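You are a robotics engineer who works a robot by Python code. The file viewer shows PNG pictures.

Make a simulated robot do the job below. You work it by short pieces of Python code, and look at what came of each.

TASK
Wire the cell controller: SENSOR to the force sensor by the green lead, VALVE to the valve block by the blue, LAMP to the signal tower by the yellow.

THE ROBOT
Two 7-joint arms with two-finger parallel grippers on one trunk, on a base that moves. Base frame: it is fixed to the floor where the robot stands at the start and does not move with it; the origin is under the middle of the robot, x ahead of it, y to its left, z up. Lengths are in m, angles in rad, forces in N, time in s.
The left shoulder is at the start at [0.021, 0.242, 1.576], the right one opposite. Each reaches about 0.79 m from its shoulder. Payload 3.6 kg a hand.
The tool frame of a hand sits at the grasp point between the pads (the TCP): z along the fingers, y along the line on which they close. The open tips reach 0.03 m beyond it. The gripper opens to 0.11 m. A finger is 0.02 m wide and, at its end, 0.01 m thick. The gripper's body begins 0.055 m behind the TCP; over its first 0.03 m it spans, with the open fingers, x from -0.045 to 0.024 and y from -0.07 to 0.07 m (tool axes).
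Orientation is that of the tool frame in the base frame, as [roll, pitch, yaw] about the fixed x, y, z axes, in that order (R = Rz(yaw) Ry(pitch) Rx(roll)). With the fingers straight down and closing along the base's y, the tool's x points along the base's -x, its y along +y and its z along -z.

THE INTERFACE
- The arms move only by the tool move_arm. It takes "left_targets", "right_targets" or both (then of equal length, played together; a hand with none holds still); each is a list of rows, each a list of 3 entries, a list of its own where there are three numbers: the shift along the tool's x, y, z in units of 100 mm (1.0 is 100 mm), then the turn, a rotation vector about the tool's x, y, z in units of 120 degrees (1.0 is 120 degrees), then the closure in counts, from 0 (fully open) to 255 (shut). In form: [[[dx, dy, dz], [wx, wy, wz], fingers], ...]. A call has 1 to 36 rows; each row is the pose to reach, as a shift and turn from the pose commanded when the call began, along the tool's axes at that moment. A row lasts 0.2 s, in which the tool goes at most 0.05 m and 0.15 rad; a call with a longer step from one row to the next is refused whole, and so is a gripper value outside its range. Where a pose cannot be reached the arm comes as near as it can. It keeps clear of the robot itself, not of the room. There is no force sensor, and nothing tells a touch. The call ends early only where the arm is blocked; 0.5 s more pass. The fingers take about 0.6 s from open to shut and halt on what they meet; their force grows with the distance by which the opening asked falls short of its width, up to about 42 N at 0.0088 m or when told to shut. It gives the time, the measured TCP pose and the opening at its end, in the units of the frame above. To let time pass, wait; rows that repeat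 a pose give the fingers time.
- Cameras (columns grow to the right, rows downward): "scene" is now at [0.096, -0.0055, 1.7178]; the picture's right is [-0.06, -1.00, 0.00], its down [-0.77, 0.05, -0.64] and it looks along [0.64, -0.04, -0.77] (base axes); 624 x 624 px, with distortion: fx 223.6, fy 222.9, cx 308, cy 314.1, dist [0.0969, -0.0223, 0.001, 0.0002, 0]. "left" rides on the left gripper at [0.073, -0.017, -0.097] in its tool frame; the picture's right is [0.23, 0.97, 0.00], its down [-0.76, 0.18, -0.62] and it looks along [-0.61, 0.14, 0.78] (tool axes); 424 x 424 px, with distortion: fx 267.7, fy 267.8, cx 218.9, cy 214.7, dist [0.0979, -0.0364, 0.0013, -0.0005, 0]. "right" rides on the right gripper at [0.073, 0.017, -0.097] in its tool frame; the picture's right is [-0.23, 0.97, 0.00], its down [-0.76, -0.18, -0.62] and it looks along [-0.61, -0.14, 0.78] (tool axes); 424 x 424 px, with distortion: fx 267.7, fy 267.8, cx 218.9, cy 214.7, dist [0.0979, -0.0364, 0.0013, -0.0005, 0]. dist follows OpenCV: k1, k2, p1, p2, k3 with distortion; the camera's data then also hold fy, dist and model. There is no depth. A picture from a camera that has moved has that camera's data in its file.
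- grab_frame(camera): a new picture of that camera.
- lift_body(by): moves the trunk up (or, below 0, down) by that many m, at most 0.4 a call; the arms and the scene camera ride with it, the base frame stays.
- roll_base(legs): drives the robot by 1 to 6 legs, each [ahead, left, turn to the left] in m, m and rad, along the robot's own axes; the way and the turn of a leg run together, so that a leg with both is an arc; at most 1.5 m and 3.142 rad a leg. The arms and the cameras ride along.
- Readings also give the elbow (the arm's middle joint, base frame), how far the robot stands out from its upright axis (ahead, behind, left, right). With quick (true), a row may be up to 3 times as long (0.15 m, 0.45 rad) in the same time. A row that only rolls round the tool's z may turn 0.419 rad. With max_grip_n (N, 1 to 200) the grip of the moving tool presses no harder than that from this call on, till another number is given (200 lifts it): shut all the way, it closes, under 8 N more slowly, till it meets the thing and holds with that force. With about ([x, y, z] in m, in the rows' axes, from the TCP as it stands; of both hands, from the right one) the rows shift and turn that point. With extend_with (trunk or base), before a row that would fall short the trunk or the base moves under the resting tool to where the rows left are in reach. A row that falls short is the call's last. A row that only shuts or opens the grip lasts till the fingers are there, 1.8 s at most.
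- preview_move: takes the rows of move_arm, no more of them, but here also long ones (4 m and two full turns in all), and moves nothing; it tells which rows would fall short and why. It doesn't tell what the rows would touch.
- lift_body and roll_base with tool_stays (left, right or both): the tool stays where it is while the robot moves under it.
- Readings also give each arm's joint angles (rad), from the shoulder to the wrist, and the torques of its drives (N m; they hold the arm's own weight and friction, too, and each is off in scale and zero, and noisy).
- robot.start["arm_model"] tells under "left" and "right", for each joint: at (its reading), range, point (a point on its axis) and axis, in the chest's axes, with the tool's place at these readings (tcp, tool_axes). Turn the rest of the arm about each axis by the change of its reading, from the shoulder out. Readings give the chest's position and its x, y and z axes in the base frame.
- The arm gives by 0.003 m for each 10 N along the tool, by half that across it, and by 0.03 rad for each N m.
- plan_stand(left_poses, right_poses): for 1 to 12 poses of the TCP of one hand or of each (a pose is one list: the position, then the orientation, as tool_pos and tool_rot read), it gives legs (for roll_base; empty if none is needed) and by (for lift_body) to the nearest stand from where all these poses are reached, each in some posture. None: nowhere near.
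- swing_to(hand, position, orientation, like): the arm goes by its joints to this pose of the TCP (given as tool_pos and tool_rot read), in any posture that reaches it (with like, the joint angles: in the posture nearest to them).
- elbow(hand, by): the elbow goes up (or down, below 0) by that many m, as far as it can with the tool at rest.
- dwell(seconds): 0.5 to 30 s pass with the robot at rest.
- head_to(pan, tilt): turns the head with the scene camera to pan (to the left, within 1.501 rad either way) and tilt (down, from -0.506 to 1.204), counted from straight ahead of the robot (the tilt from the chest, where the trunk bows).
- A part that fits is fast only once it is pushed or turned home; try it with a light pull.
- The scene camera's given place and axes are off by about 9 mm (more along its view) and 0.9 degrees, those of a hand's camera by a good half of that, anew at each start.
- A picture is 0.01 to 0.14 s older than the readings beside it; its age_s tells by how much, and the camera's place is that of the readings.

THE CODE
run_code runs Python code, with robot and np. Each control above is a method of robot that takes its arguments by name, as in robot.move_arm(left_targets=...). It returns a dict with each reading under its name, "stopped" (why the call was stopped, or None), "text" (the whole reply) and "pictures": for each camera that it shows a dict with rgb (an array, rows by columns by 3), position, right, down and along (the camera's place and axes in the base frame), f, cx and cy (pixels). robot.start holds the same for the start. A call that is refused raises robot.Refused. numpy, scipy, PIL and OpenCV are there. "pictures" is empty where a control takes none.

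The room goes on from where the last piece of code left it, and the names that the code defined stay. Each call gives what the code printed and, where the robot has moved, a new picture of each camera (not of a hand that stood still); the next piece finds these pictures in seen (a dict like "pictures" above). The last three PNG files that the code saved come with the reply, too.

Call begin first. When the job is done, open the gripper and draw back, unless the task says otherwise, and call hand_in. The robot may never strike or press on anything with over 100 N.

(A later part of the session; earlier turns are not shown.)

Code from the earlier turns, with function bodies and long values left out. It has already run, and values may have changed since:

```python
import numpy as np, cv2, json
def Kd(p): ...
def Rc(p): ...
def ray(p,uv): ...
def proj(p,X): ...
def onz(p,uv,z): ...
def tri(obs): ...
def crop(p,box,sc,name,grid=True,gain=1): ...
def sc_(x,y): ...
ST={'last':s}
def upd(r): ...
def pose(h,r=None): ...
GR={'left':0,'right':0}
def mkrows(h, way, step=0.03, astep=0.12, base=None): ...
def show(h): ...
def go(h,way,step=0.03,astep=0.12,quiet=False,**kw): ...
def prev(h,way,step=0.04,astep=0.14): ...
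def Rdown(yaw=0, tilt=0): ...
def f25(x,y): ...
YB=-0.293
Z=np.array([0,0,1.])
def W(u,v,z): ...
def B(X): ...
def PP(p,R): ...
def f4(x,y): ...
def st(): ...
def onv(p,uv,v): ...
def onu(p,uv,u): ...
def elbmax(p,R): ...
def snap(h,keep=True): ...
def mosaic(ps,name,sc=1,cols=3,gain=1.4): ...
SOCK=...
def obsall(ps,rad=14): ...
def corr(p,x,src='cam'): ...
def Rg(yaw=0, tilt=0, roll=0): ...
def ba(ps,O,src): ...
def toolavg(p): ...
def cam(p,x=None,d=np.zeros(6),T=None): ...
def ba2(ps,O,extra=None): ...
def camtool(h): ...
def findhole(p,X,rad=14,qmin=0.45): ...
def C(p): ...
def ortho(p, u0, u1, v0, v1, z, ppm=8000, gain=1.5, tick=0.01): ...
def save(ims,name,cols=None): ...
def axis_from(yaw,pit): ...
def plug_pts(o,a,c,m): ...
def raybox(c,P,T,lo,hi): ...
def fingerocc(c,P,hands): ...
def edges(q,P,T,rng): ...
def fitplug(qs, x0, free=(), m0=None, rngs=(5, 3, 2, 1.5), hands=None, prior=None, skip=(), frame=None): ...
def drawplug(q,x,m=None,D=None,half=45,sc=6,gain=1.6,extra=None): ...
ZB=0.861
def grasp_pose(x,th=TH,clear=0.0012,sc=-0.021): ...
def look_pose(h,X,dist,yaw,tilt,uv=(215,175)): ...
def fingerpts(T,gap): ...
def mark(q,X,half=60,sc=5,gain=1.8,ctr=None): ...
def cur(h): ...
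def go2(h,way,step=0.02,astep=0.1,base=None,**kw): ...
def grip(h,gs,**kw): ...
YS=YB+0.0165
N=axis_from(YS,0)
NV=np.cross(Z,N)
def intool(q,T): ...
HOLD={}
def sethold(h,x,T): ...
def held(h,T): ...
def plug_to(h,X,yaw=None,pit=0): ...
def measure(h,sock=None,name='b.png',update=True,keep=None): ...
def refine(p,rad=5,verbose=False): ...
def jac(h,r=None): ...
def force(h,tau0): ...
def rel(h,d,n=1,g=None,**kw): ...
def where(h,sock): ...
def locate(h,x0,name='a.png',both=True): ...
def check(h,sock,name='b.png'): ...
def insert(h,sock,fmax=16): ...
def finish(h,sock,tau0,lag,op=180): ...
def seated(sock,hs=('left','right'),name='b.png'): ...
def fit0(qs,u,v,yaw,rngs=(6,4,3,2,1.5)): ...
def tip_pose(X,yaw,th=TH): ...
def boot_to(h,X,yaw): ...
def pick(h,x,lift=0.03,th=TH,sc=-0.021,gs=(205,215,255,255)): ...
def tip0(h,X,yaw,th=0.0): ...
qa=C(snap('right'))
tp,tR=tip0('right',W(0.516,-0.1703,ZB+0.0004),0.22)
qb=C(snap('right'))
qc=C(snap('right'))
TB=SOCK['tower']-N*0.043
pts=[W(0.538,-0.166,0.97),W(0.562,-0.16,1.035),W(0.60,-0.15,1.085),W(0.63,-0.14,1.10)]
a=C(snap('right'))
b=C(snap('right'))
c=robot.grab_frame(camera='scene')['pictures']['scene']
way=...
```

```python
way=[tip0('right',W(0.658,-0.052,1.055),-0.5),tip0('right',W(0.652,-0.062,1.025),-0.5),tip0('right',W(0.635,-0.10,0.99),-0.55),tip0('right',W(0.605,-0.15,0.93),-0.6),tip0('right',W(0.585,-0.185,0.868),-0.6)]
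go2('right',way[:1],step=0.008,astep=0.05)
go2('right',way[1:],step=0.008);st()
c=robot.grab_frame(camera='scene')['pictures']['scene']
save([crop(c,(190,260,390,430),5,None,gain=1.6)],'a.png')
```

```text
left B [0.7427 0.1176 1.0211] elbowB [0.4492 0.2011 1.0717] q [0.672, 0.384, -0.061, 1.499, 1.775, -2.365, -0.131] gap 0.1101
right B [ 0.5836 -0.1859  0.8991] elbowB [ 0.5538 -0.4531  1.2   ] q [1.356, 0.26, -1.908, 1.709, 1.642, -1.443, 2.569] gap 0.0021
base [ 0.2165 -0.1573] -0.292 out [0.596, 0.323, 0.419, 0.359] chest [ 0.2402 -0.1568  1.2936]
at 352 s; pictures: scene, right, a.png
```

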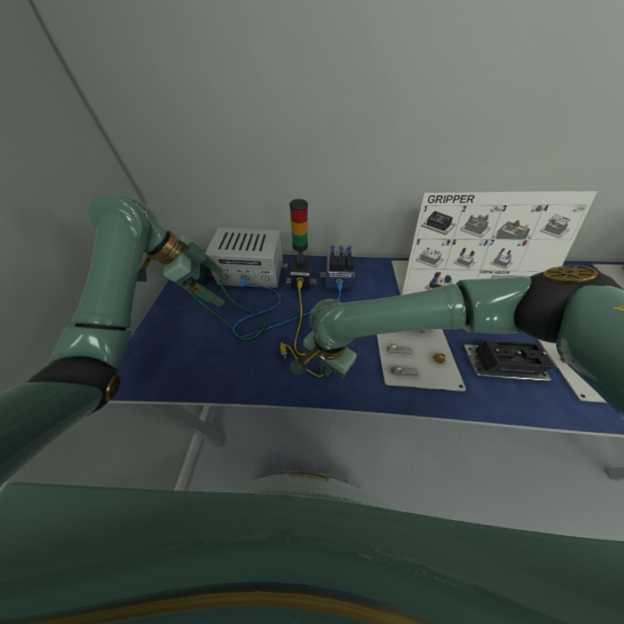

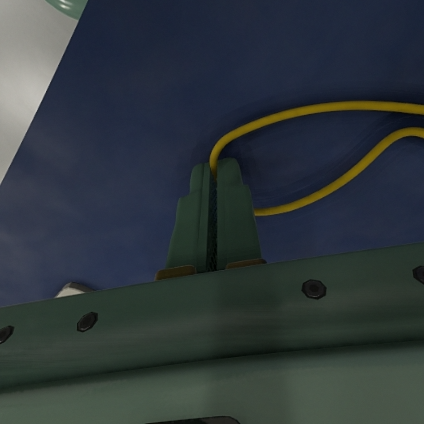

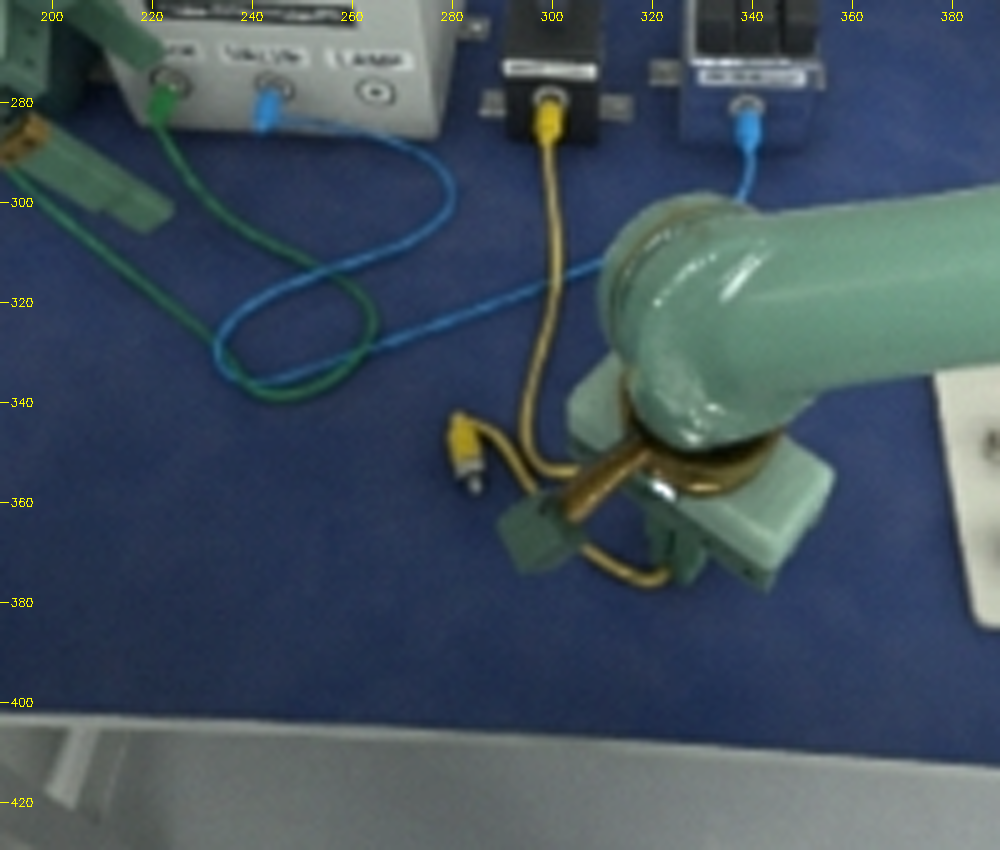

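```python
go2('right',[tip0('right',W(0.62,-0.13,0.96),-0.55),tip0('right',W(0.655,-0.07,1.055),-0.5),tip0('right',W(0.665,-0.035,1.05),-0.4)],step=0.008)
b=C(snap('right'));c=robot.grab_frame(camera='scene')['pictures']['scene'];print(B(cur('right')[0]))
go2('right',[tip0('right',W(0.66,-0.05,1.022),-0.4),tip0('right',W(0.64,-0.11,1.005),-0.45)],step=0.006)
c2=robot.grab_frame(camera='scene')['pictures']['scene']
go2('right',[tip0('right',W(0.61,-0.18,0.945),-0.55),tip0('right',W(0.58,-0.245,0.868),-0.6)],step=0.008);st()
c3=robot.grab_frame(camera='scene')['pictures']['scene']
save([crop(p,(220,260,380,420),3.3,None,gain=1.6) for p in(c,c2,c3)],'a.png')
```

```text
[ 0.6652 -0.0368  1.0805]
left B [0.7427 0.1176 1.0211] elbowB [0.4489 0.1989 1.0716] q [0.672, 0.386, -0.061, 1.501, 1.778, -2.368, -0.127] gap 0.1101
right B [ 0.5791 -0.2452  0.8999] elbowB [ 0.5404 -0.5123  1.1995] q [1.363, 0.452, -1.92, 1.857, 1.585, -1.429, 2.534] gap 0.0021
base [ 0.2165 -0.1573] -0.292 out [0.596, 0.323, 0.42, 0.42] chest [ 0.2404 -0.1561  1.294 ]
at 370 s; pictures: scene, right, a.png
```

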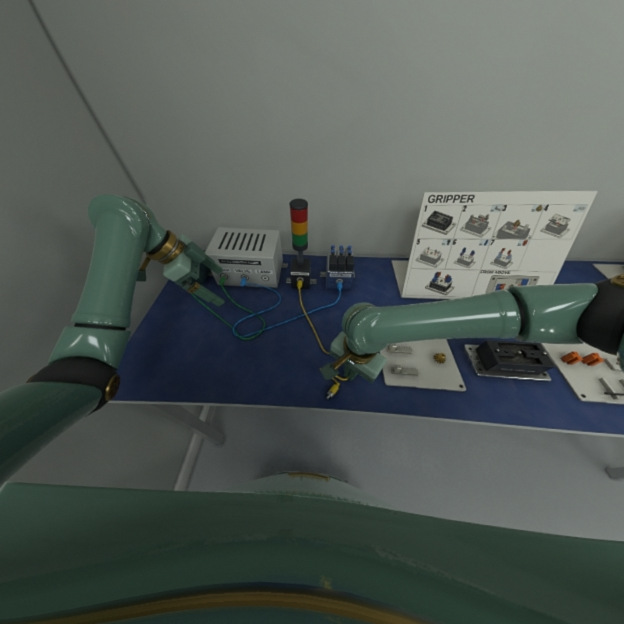

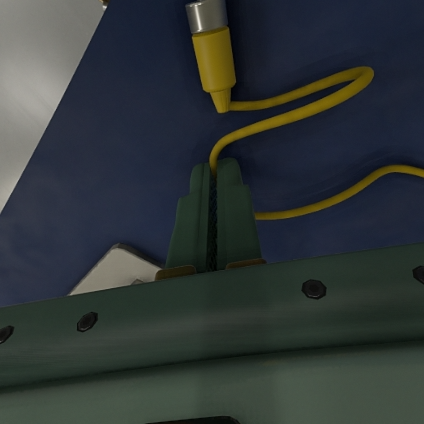

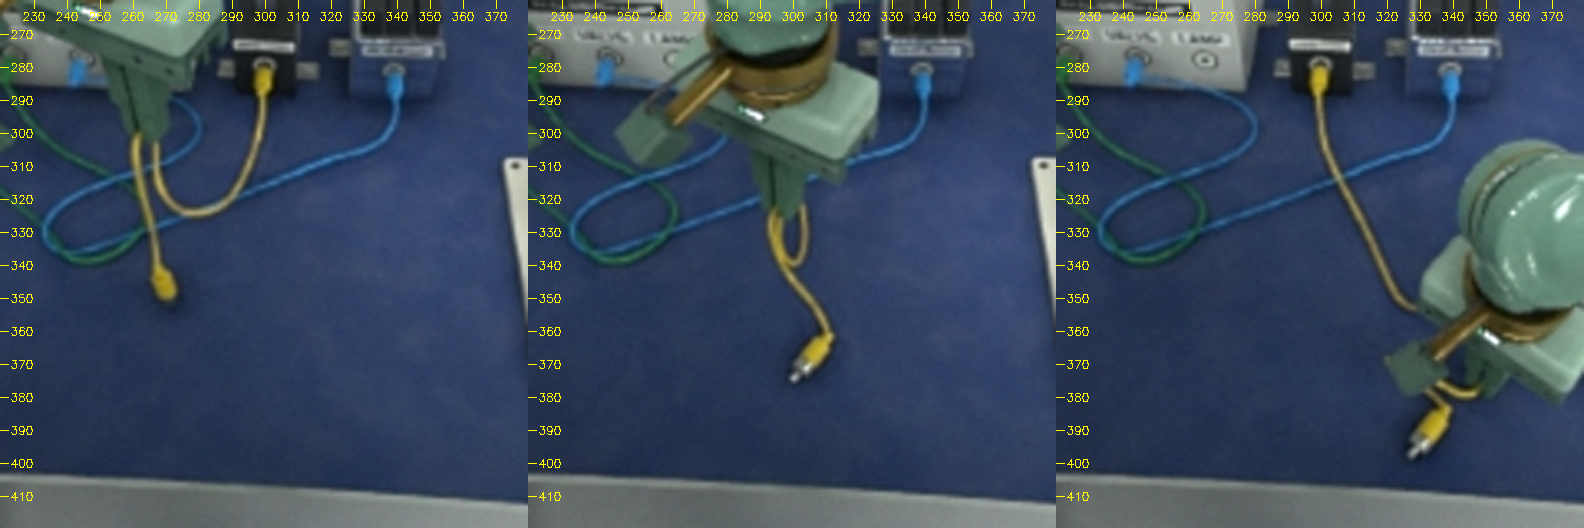

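```python
way1=[tip0('right',W(0.60,-0.22,0.96),-0.6),tip0('right',W(0.63,-0.19,1.075),-0.4)]
way2=[tip0('right',W(0.65,-0.20,1.08),0.8),tip0('right',W(0.66,-0.215,1.075),1.94)]
way3=[tip0('right',W(0.655,-0.20,1.04),1.94),tip0('right',W(0.64,-0.16,1.0),1.94),tip0('right',W(0.622,-0.115,0.94),1.94),tip0('right',W(0.605,-0.07,0.868),1.94)]
prev('right',way1+way2+way3)
go2('right',way1,step=0.008)
go2('right',way2,step=0.008,astep=0.07);st()
c=robot.grab_frame(camera='scene')['pictures']['scene']
save([crop(c,(240,250,420,420),4,None,gain=1.6)],'a.png')
```

```text
every row is in reach
left B [0.7428 0.1176 1.021 ] elbowB [0.4494 0.1994 1.0729] q [0.67, 0.384, -0.059, 1.499, 1.773, -2.367, -0.131] gap 0.1101
right B [ 0.6611 -0.2151  1.1054] elbowB [ 0.5555 -0.4775  1.235 ] q [1.419, 0.349, -1.285, 1.698, 2.197, -2.257, 0.166] gap 0.0021
base [ 0.2165 -0.1573] -0.292 out [0.596, 0.323, 0.419, 0.388] chest [ 0.241  -0.1572  1.2951]
at 384 s; pictures: scene, right, a.png
```

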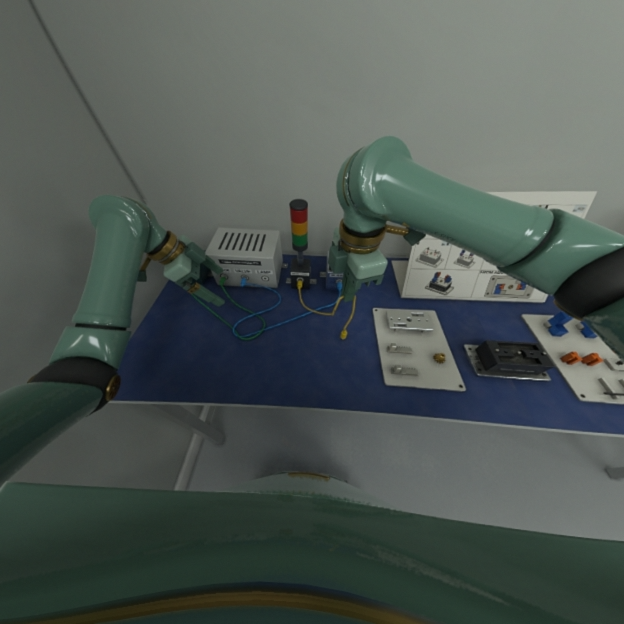

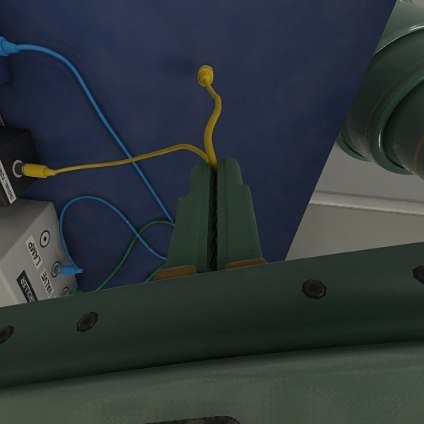

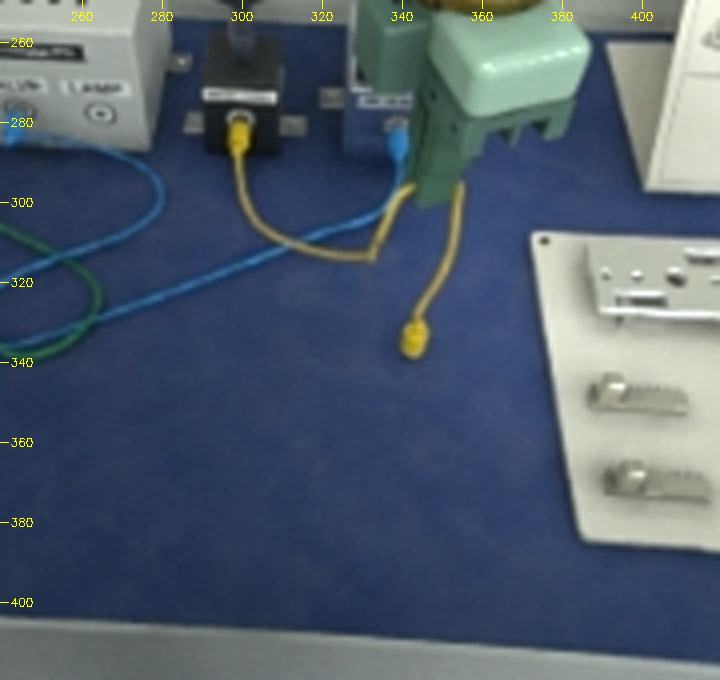

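```python
b=C(snap('right'));print(B(tri([(b,(206,76)),(c,(343,333))])[0]))
go2('right',[tip0('right',W(0.655,-0.205,1.045),1.94),tip0('right',W(0.64,-0.165,1.015),1.94)],step=0.006)
c1=robot.grab_frame(camera='scene')['pictures']['scene'];b1=snap('right')
go2('right',[tip0('right',W(0.625,-0.125,0.97),1.94)],step=0.006)
c2=robot.grab_frame(camera='scene')['pictures']['scene'];b2=snap('right')
save([crop(p,(240,260,400,420),4,None,gain=1.6) for p in(c1,c2)],'a.png');mosaic([b1,b2],'b.png',1.2,2)
```

```text
[ 0.6795 -0.2199  0.9236]
at 394 s; pictures: scene, right, a.png, b.png
```

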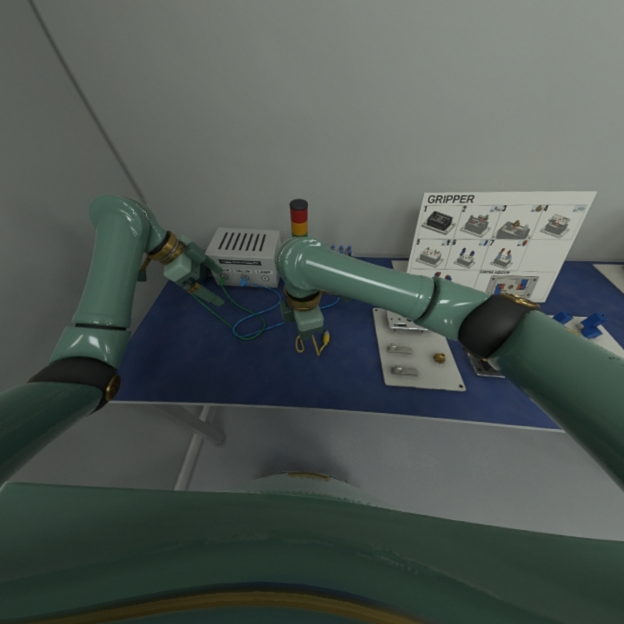

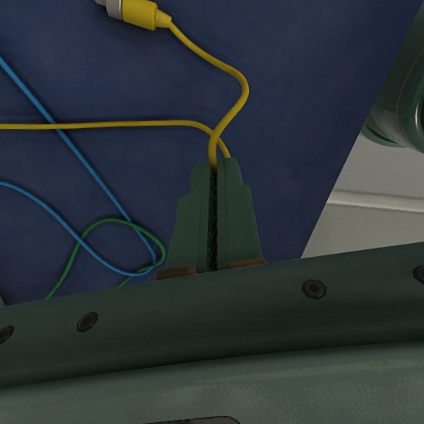

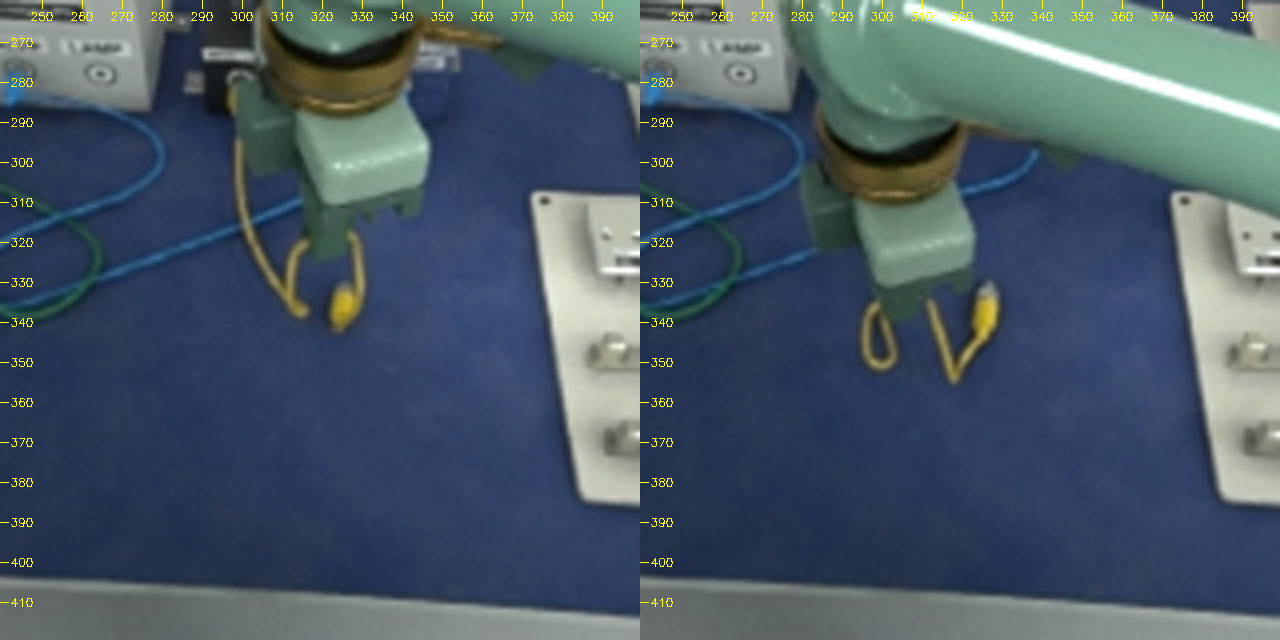

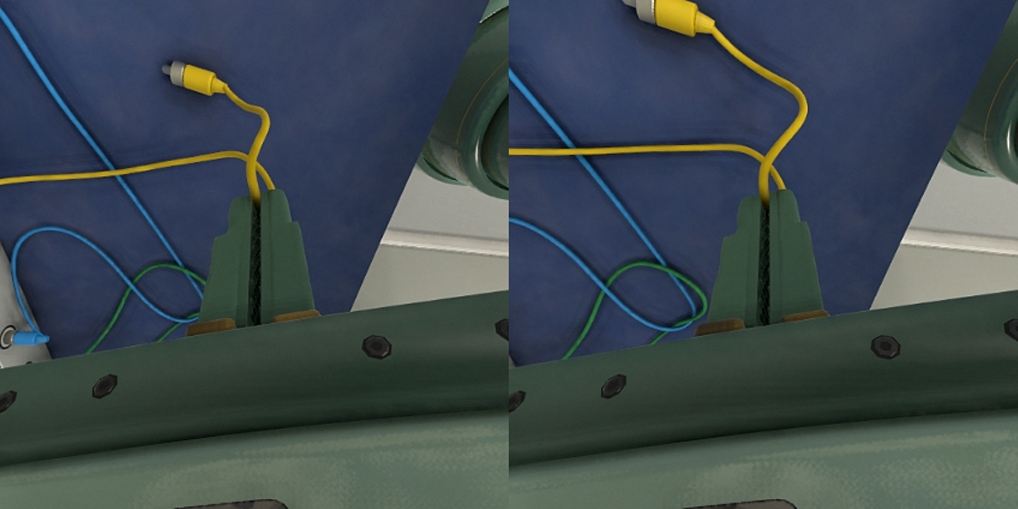

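```python
go2('right',[tip0('right',W(0.608,-0.085,0.92),1.85),tip0('right',W(0.595,-0.06,0.867),1.75)],step=0.006)
c1=robot.grab_frame(camera='scene')['pictures']['scene'];st()
save([crop(c1,(220,260,400,420),5,None,gain=1.6)],'a.png')
```

```text
left B [0.7426 0.1178 1.021 ] elbowB [0.4494 0.1994 1.0729] q [0.67, 0.382, -0.059, 1.497, 1.772, -2.365, -0.133] gap 0.1101
right B [ 0.5949 -0.0577  0.898 ] elbowB [ 0.5034 -0.3331  1.1065] q [0.97, -0.117, -1.412, 1.262, 1.484, -1.901, 0.19] gap 0.0021
base [ 0.2165 -0.1573] -0.292 out [0.596, 0.323, 0.419, 0.301] chest [ 0.2408 -0.1569  1.2954]
at 399 s; pictures: scene, right, a.png
```

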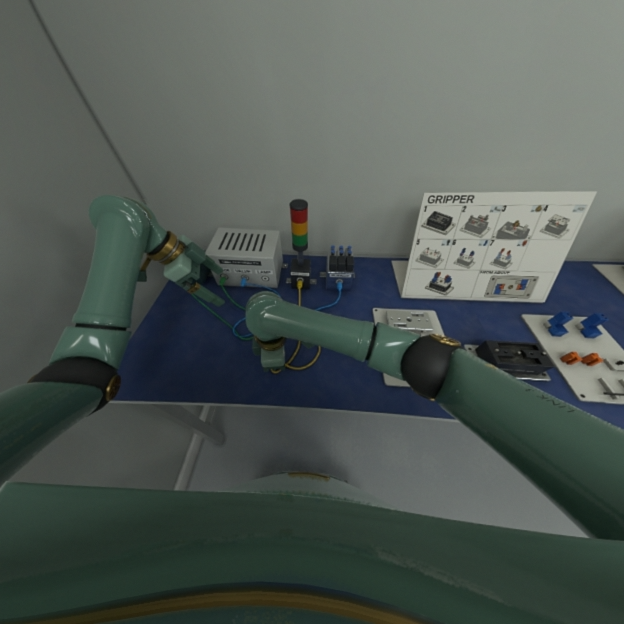

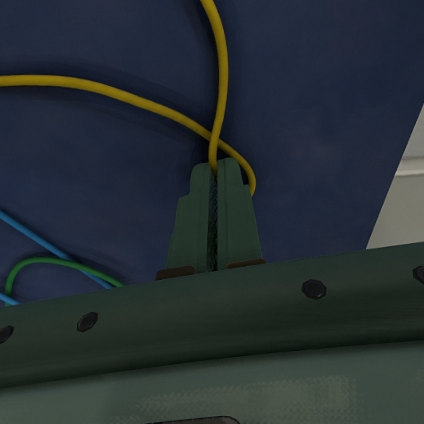

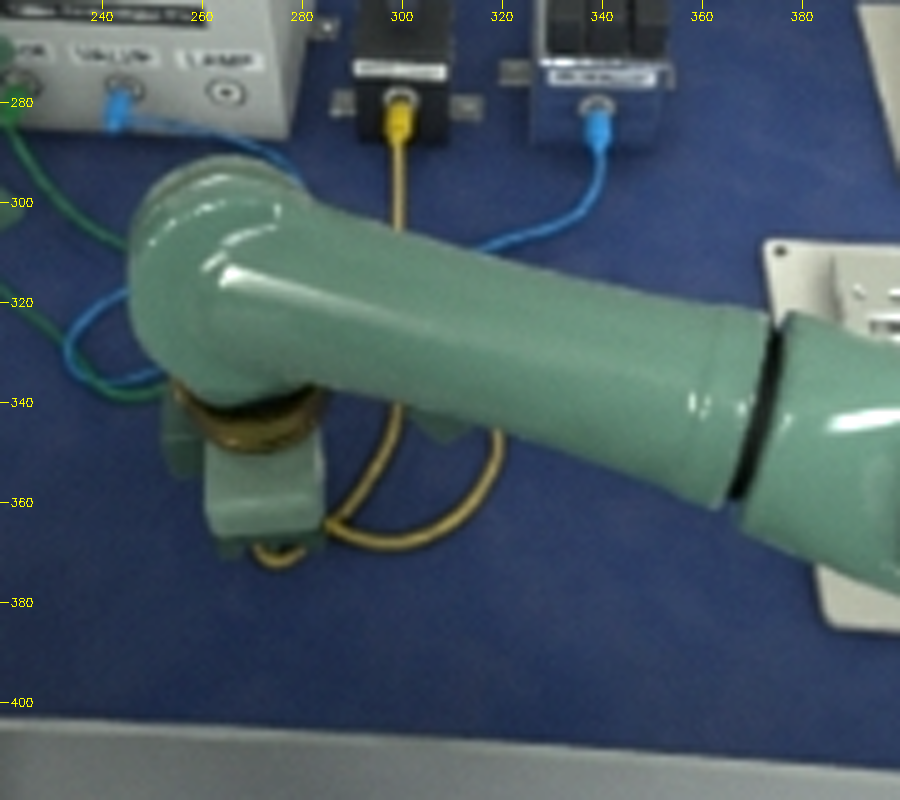

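```python
grip('right',[235,235])
rel('right',Z*0.04,5);b1=snap('right')
go2('right',[(W(0.60,-0.10,1.0),Rg(1.6,0.1),100),(W(0.66,-0.36,1.03),Rg(1.4,0.45))],step=0.03)
c1=robot.grab_frame(camera='scene')['pictures']['scene'];qr=C(snap('right'))
save([crop(c1,(220,260,400,420),5,None,gain=1.6)],'a.png')
save([ortho(qr,0.52,0.80,-0.28,0.04,0.866,3000,tick=0.02)],'b.png')
```

```text
gap 0.0083 [10.12, -4.13, 7.01, 3.21, -0.07, -0.01, 0.0]
at 404 s; pictures: scene, right, a.png, b.png
```

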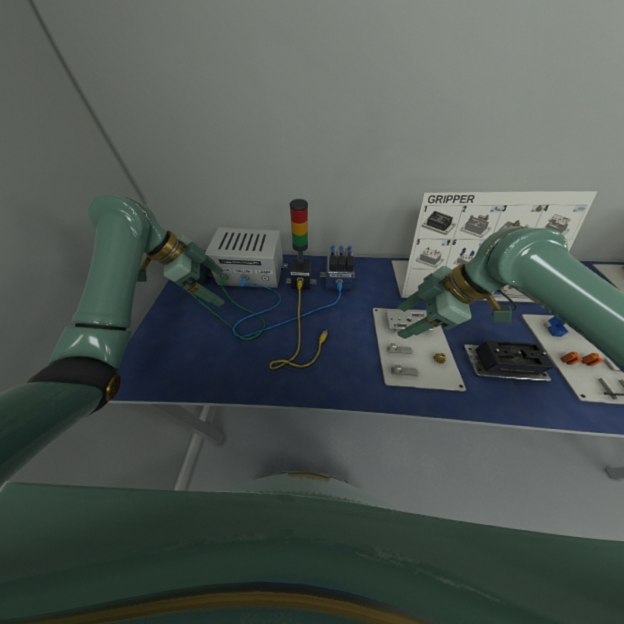

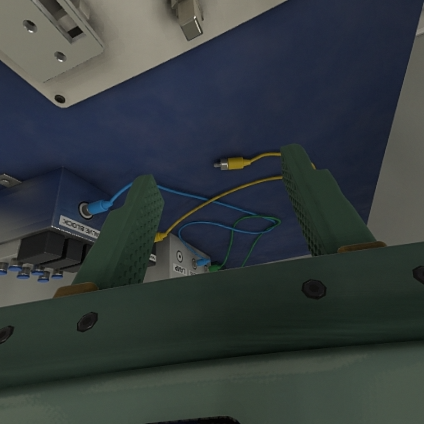

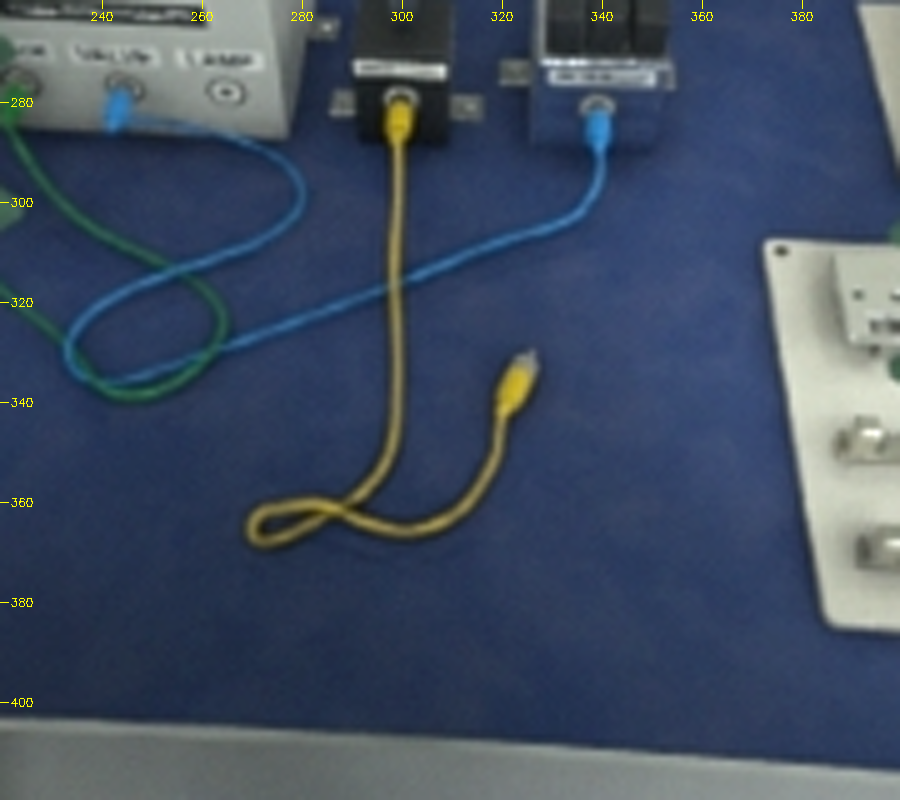

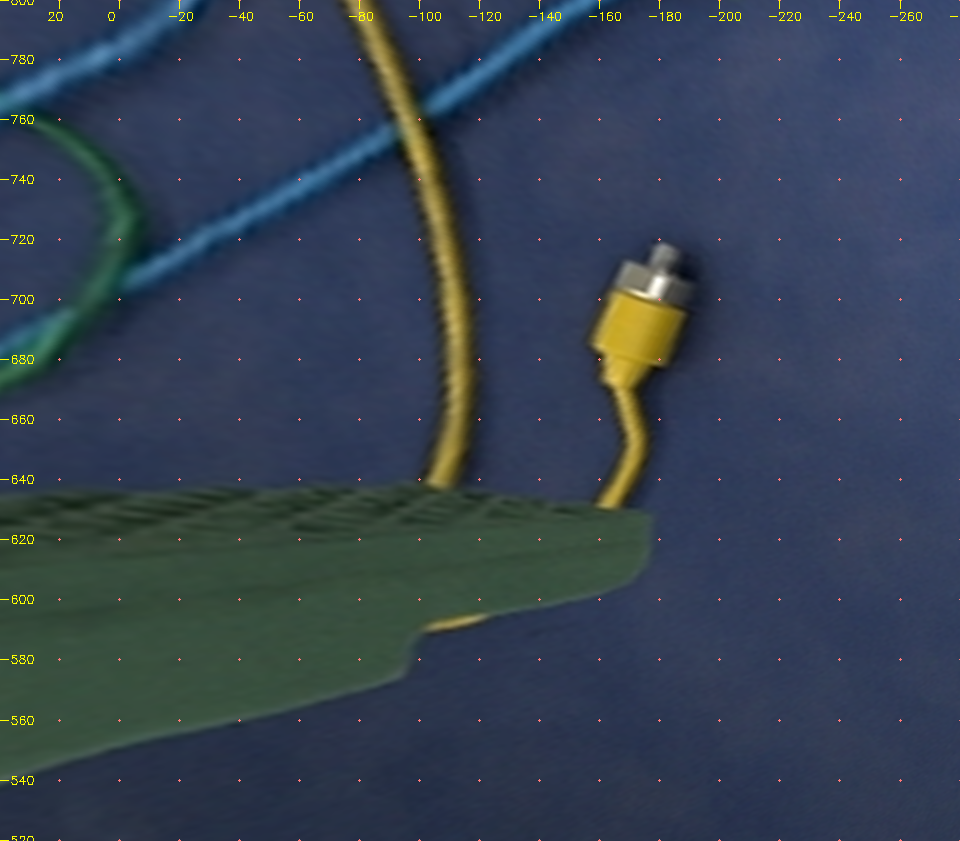

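```python
xy1=np.r_[W(0.709,-0.184,0.8683),YB-0.28,0]
gp,gR=grasp_pose(xy1)
go2('left',[(W(0.70,-0.06,1.0),Rg(-0.6,0.4),180),(gp+[0,0,0.06],gR),(gp+[0,0,0.035],gR)],step=0.025);st()
xy1=locate('left',xy1,'a.png')
```

```text
left B [ 0.6805 -0.1763  0.9291] elbowB [0.404  0.031  1.0193] q [0.476, -0.12, -0.684, 1.576, 0.641, -1.953, 1.07] gap 0.0318
right B [ 0.6603 -0.3604  1.0312] elbowB [ 0.4237 -0.6226  1.1468] q [0.826, 0.859, -0.796, 1.895, 1.906, -1.728, -0.08] gap 0.0673
base [ 0.2164 -0.1572] -0.292 out [0.499, 0.323, 0.301, 0.542] chest [ 0.2409 -0.1571  1.2954]
plug [ 0.7092 -0.1813  0.8676] -0.359 0.002 e 0.35
at 408 s; pictures: scene, left, a.png
```

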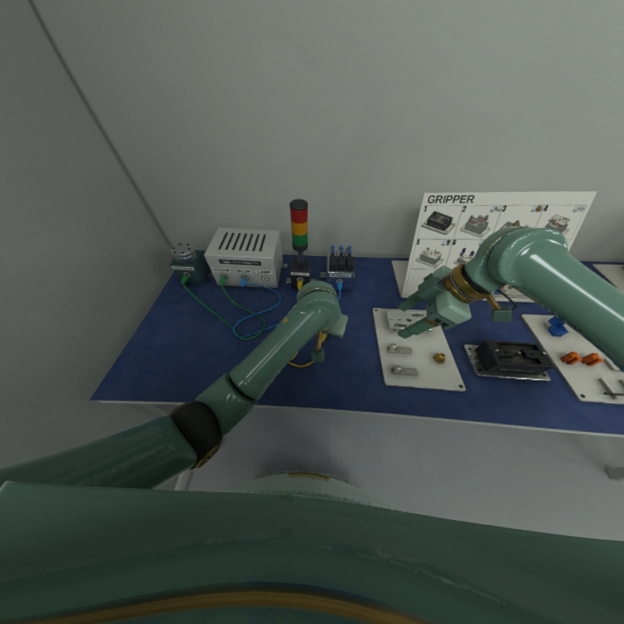

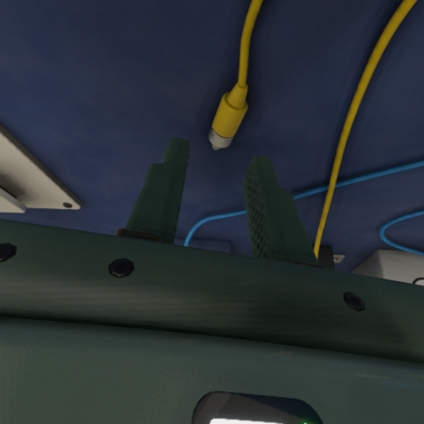

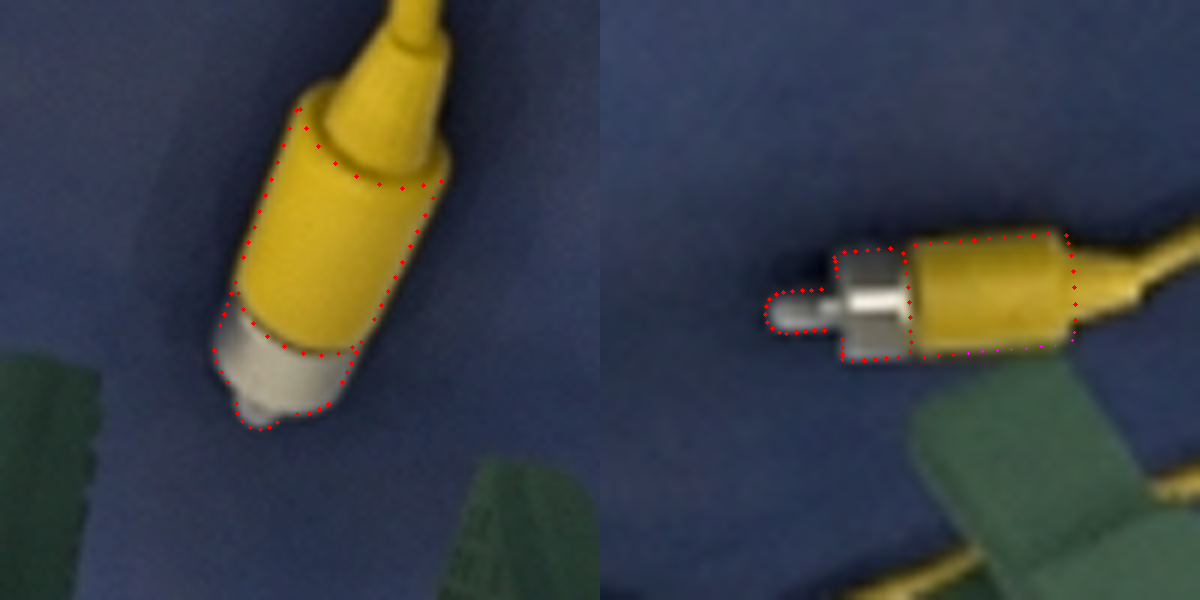

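```python
pick('left',xy1,lift=0.04)
T,xw=measure('left',update=False,name='a.png')
w1=plug_to('left',W(0.72,-0.06,0.94),yaw=YB-0.2);w2=plug_to('left',W(0.79,0.027,0.925),yaw=YB-0.2)
go2('left',[w1,w2],step=0.012);st()
op,oR=look_pose('right',W(0.84,0.027,0.89),0.31,1.25,0.6);print(B(op))
go2('right',[(W(0.72,-0.22,1.02),Rg(1.3,0.55),0),(op,oR)],step=0.025)
T,xw=measure('left',update=False)
```

```text
at [ 0.0014 -0.0007  0.0002] [0.0002 0.0019 0.0003]
gap 0.0134 [11.44, -4.75, 2.9, 5.19, 0.08, 0.36, -0.43]
expected [array([-0.0163,  0.0007,  0.0338]), array([-0.919 ,  0.    ,  0.3943])]
left [] [0. 0. 0.]
right [] [0. 0. 0.]
in tool [-0.0147  0.0008  0.0342] [-0.8941  0.0008  0.4479] change [0.0016 0.0001 0.0004] e 0.29 gap 0.0134
left B [0.7612 0.0333 0.9498] elbowB [0.4261 0.1364 1.0338] q [0.553, 0.199, -0.335, 1.592, 0.918, -1.93, 0.775] gap 0.0134
right B [ 0.6594 -0.3598  1.0308] elbowB [ 0.4237 -0.6226  1.1468] q [0.826, 0.859, -0.796, 1.897, 1.906, -1.728, -0.08] gap 0.0673
base [ 0.2164 -0.1572] -0.292 out [0.569, 0.323, 0.359, 0.543] chest [ 0.2407 -0.1574  1.2952]
[ 0.7708 -0.118   0.9863]
left ['LAMP'] [0.0001 0.0003 0.    ]
right [] [0. 0. 0.]
in tool [-0.0146  0.0008  0.0336] [-0.9041  0.0009  0.4274] change [ 0.0017  0.0001 -0.0001] e 0.23 gap 0.0134
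at 420 s; pictures: scene, right, left, a.png, b.png
```

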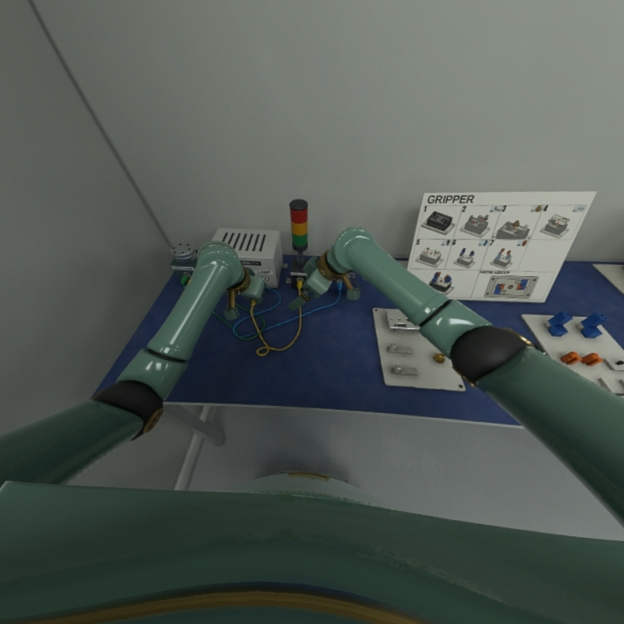

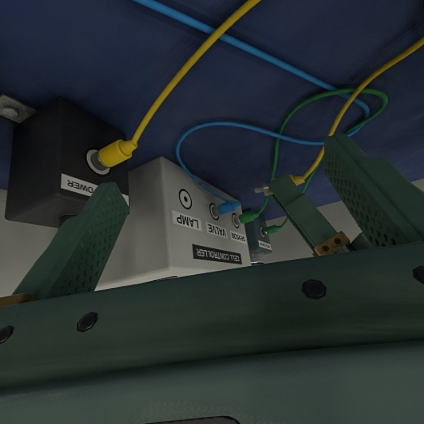

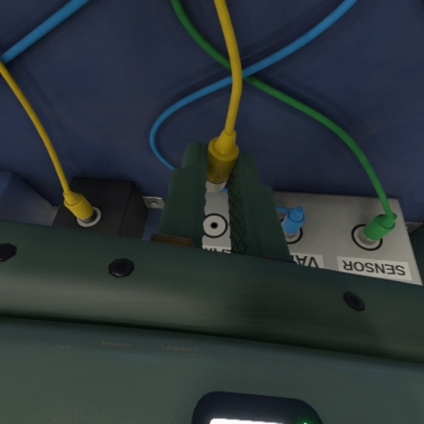

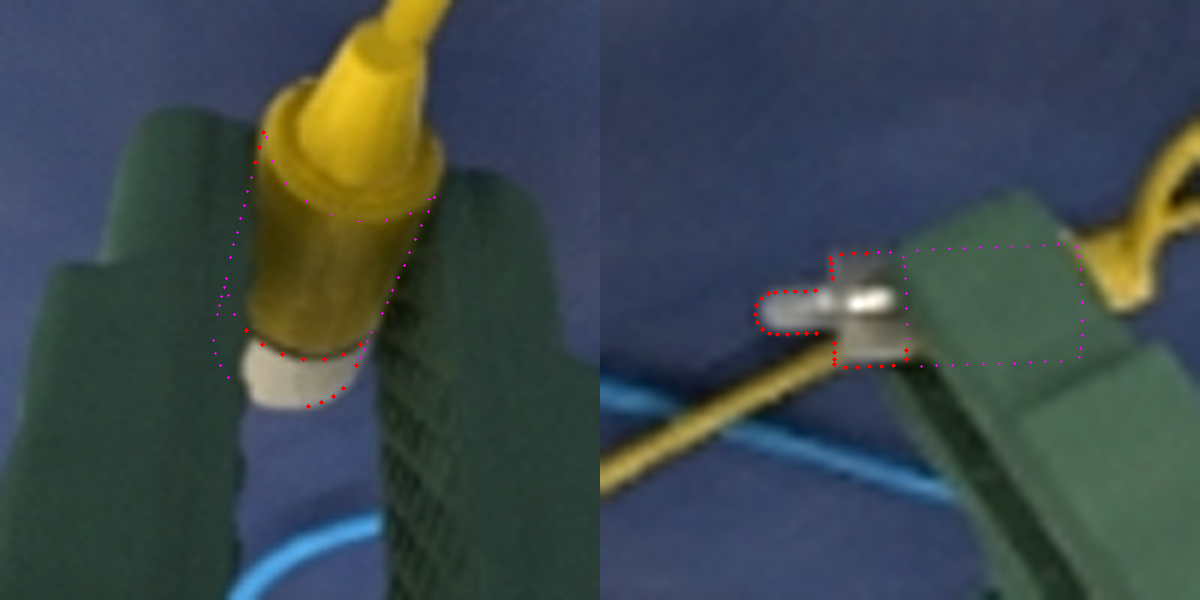

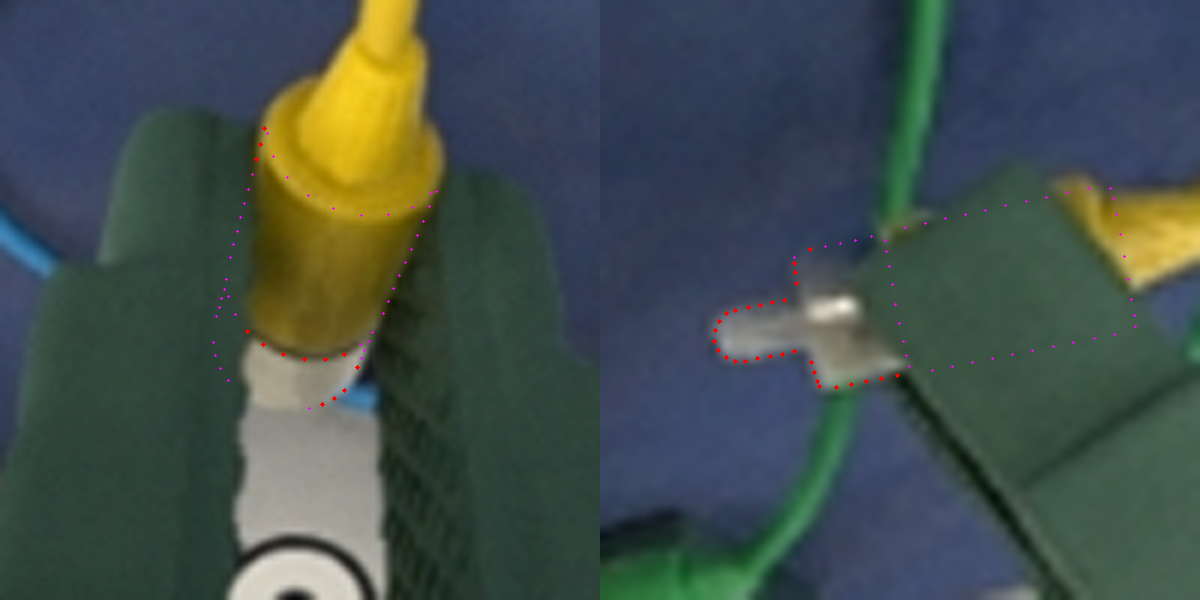

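```python
HOLD['left']=[np.array([-0.0147,0.0008,0.0337]),np.array([-np.cos(.405),0,np.sin(.405)])]
tp,tR=plug_to('left',SOCK['LAMP']-N*0.024)
go2('left',[(tp-N*0.012+Z*0.004,tR),(tp,tR)],step=0.01,astep=0.06);st()
T=check('left','LAMP')
```

```text
left B [0.8338 0.0262 0.9293] elbowB [0.4825 0.1023 1.0732] q [0.77, 0.101, -0.389, 1.145, 0.695, -1.662, 0.833] gap 0.0134
right B [ 0.7701 -0.1191  0.9861] elbowB [ 0.5193 -0.4097  1.1154] q [0.983, 0.105, -0.92, 1.18, 1.438, -1.431, -0.091] gap 0.1099
base [ 0.2164 -0.1572] -0.292 out [0.64, 0.323, 0.328, 0.329] chest [ 0.241  -0.1573  1.2956]
left [] [0. 0. 0.]
right ['LAMP'] [0.0002 0.0001 0.0005]
tip-socket mm (n,left,up) [-12.3   1.2  -1.3] collar [-22.1   1.2  -1.3] yaw 0.001 pitch 0.004
at 422 s; pictures: scene, left, b.png
```

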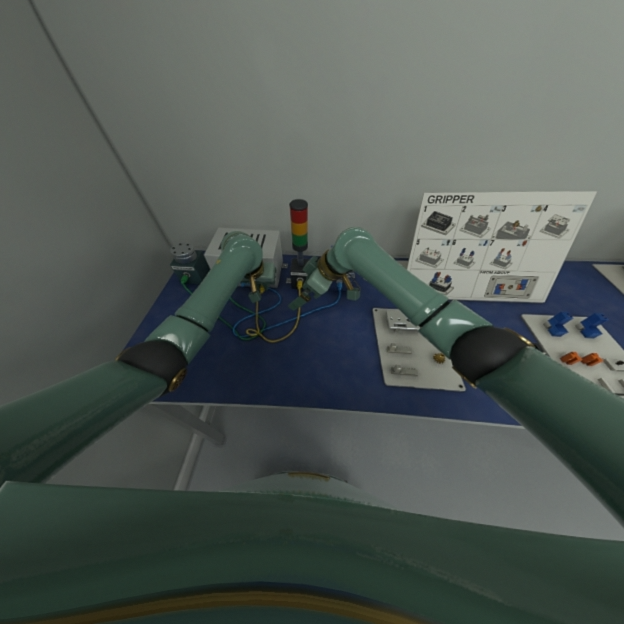

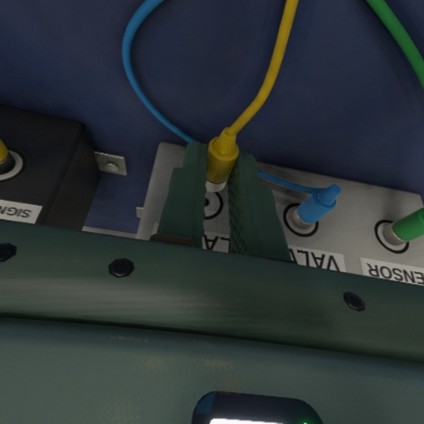

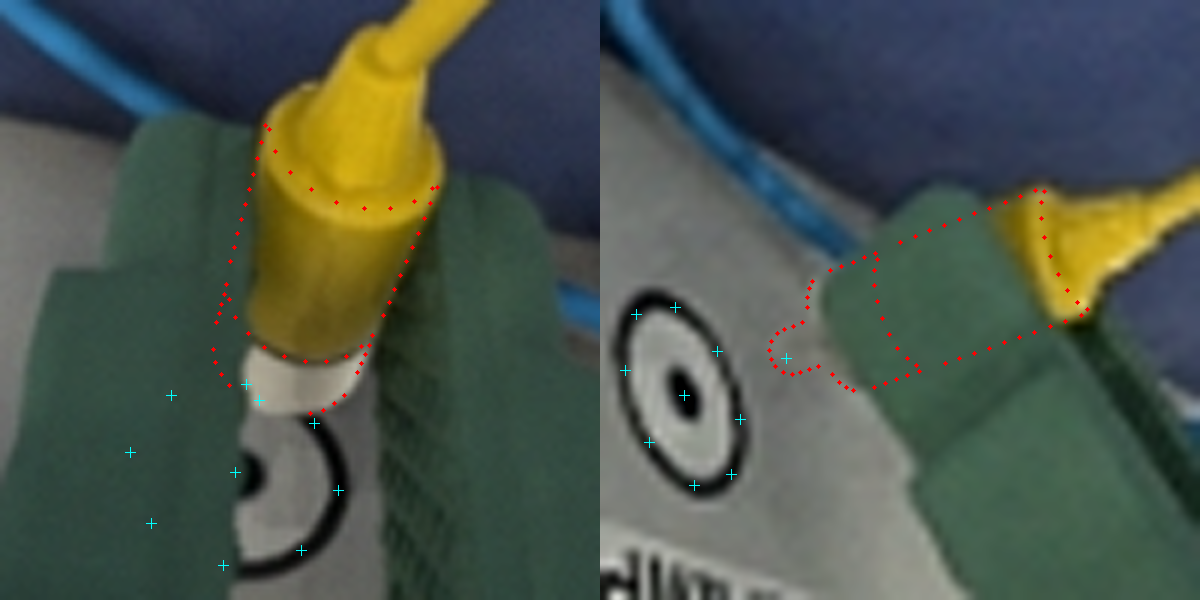

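```python
rel('left',N*0.004-NV*0.001+Z*0.0013,2);print(where('left','LAMP'))
tau0,lag=insert('left','LAMP')
T=check('left','LAMP')
```

```text
(array([-18.3,   0. ,   0.1]), np.float64(0.001), np.float64(0.005))
start (array([-13.2,  -0.7,   0.8]), np.float64(-0.0), np.float64(0.004))
3 (array([-11. ,  -0.6,   0.5]), np.float64(0.0), np.float64(0.005)) [-0.2 -0.  -0.6]
6 (array([-8.1,  0.7,  0.5]), np.float64(0.004), np.float64(0.003)) [ 2.1 -1.3  0.2]
9 (array([-5.8,  0.4,  0.7]), np.float64(0.004), np.float64(-0.001)) [ 5.2 -1.5 -0.7]
12 (array([-4.4, -0.1,  0.8]), np.float64(0.003), np.float64(-0.003)) [ 7.4 -1.9  0.5]
14 (array([-4. , -0. ,  1.1]), np.float64(0.001), np.float64(-0.008)) [ 9.7 -0.4  0.5]
16 (array([-1. ,  0.2,  0.1]), np.float64(0.003), np.float64(-0.005)) [ 9.1 -1.1  0. ]
18 (array([1.3, 0.5, 0.2]), np.float64(0.001), np.float64(-0.005)) [10.4 -0.8 -1.5]
20 (array([0.9, 0.5, 0.3]), np.float64(0.002), np.float64(-0.008)) [14.7 -0.9 -0.1]
22 (array([0.6, 0.5, 0.3]), np.float64(0.004), np.float64(-0.01)) [18.2 -1.7 -1. ]
lag 0.008200000000000006
left [] [0. 0. 0.]
right [] [0. 0. 0.]
tip-socket mm (n,left,up) [10.4  0.5  0.2] collar [0.6 0.5 0.3] yaw 0.004 pitch -0.01
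at 429 s; pictures: scene, left, b.png
```

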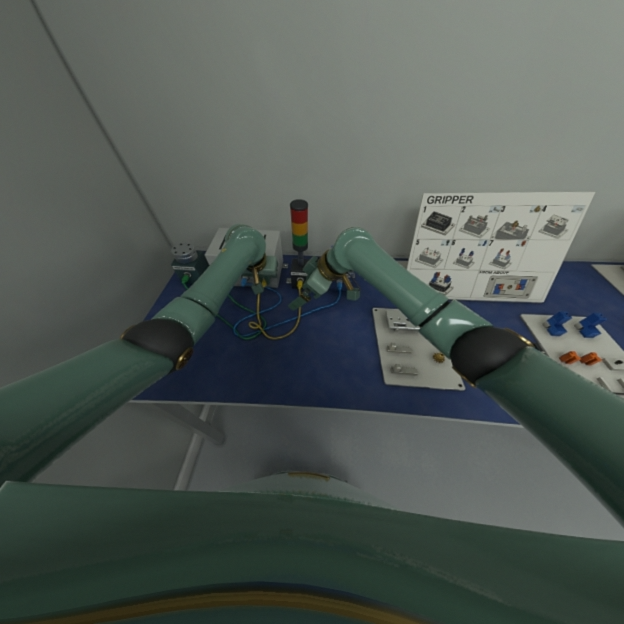

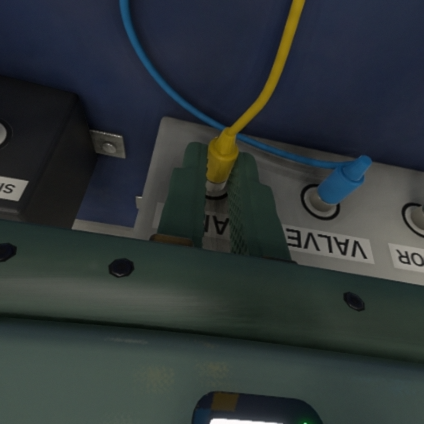

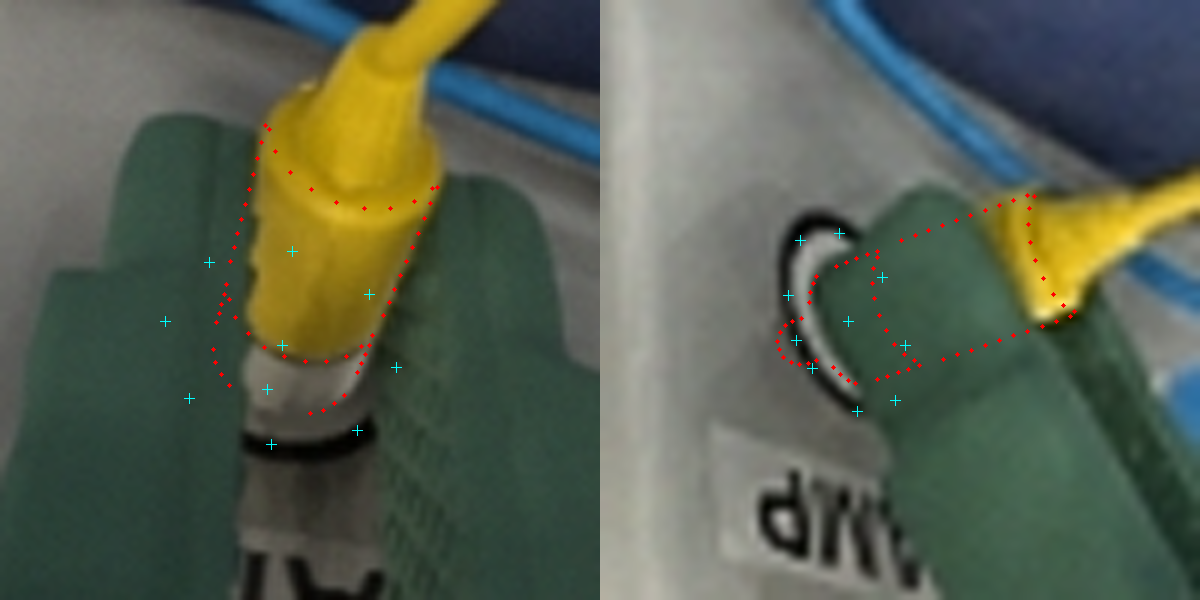

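```python
finish('left','LAMP',tau0,lag)
go2('right',[(W(0.68,-0.38,1.05),Rg(1.0,0.4))],step=0.03)
ims=[]
def inspect(h,pose_,names):
    go2(h,[pose_],step=0.025);q=C(snap(h))
    if h=='left': print('elbow',B(ST['last']['left_elbow']))
    for n in names:
        x,m,D,e=fitplug([q],np.r_[SOCK[n],YS,0],skip=(4,5),rngs=(3,2,1.5),prior=[.003,.003,.0001,.005,.005]);d=x[:3]-SOCK[n]
        print(n,'collar mm',np.round(np.array([d@N,d@NV,d[2]])*1000,1),round(e,2))
        im=mark(q,np.array([SOCK[n]]),40,5,gain=1.7,ctr=SOCK[n]-N*0.012)[::-1,::-1].copy();cv2.putText(im,n,(5,20),0,.7,(255,255,0),2);ims.append(im)
GR['left']=0
inspect('left',(W(0.81,0.055,0.985),Rg(0,0.3),0),['LAMP','VALVE'])
inspect('left',(W(0.81,0.17,0.99),Rg(0,0.35),0),['SENSOR'])
inspect('left',(W(0.80,0.235,0.99),Rg(0.15,0.4),0),['fs'])
go2('left',[(W(0.74,0.14,1.04),Rg(0,0.4))],step=0.025)
inspect('right',(W(0.79,-0.235,0.985),Rg(0.1,0.35),0),['vb'])
inspect('right',(W(0.78,-0.15,0.985),Rg(0.45,0.35),0),['tower'])
save(ims,'a.png',3)
```

```text
pull (array([ 1.1,  0.7, -0. ]), np.float64(0.005), np.float64(0.006)) [-1.5 -1.9 -0. ]
push (array([0.6, 0.4, 0.2]), np.float64(0.003), np.float64(-0.004)) [10.7 -1.7 -1.1]
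rest (array([0.6, 0.3, 0.8]), np.float64(0.005), np.float64(0.001)) [ 3.6 -1.  -0.7]
gap 0.0326 [16.53, 0.1, 2.7, 4.94, 0.23, 0.38, -0.39]
elbow [0.4849 0.1109 1.0736]
LAMP collar mm [ 0.7 -0.8 -0. ] 0.41
VALVE collar mm [ 0.3 -0.9 -0. ] 0.32
elbow [0.4705 0.175  1.0778]
SENSOR collar mm [ 0.1  0.1 -0. ] 0.31
elbow [0.4501 0.2046 1.0723]
fs collar mm [-1.3 -0.5  0. ] 0.34
vb collar mm [1.8 0.8 0. ] 0.3
tower collar mm [0.1 0.1 0. ] 0.21
at 445 s; pictures: scene, right, left, a.png
```

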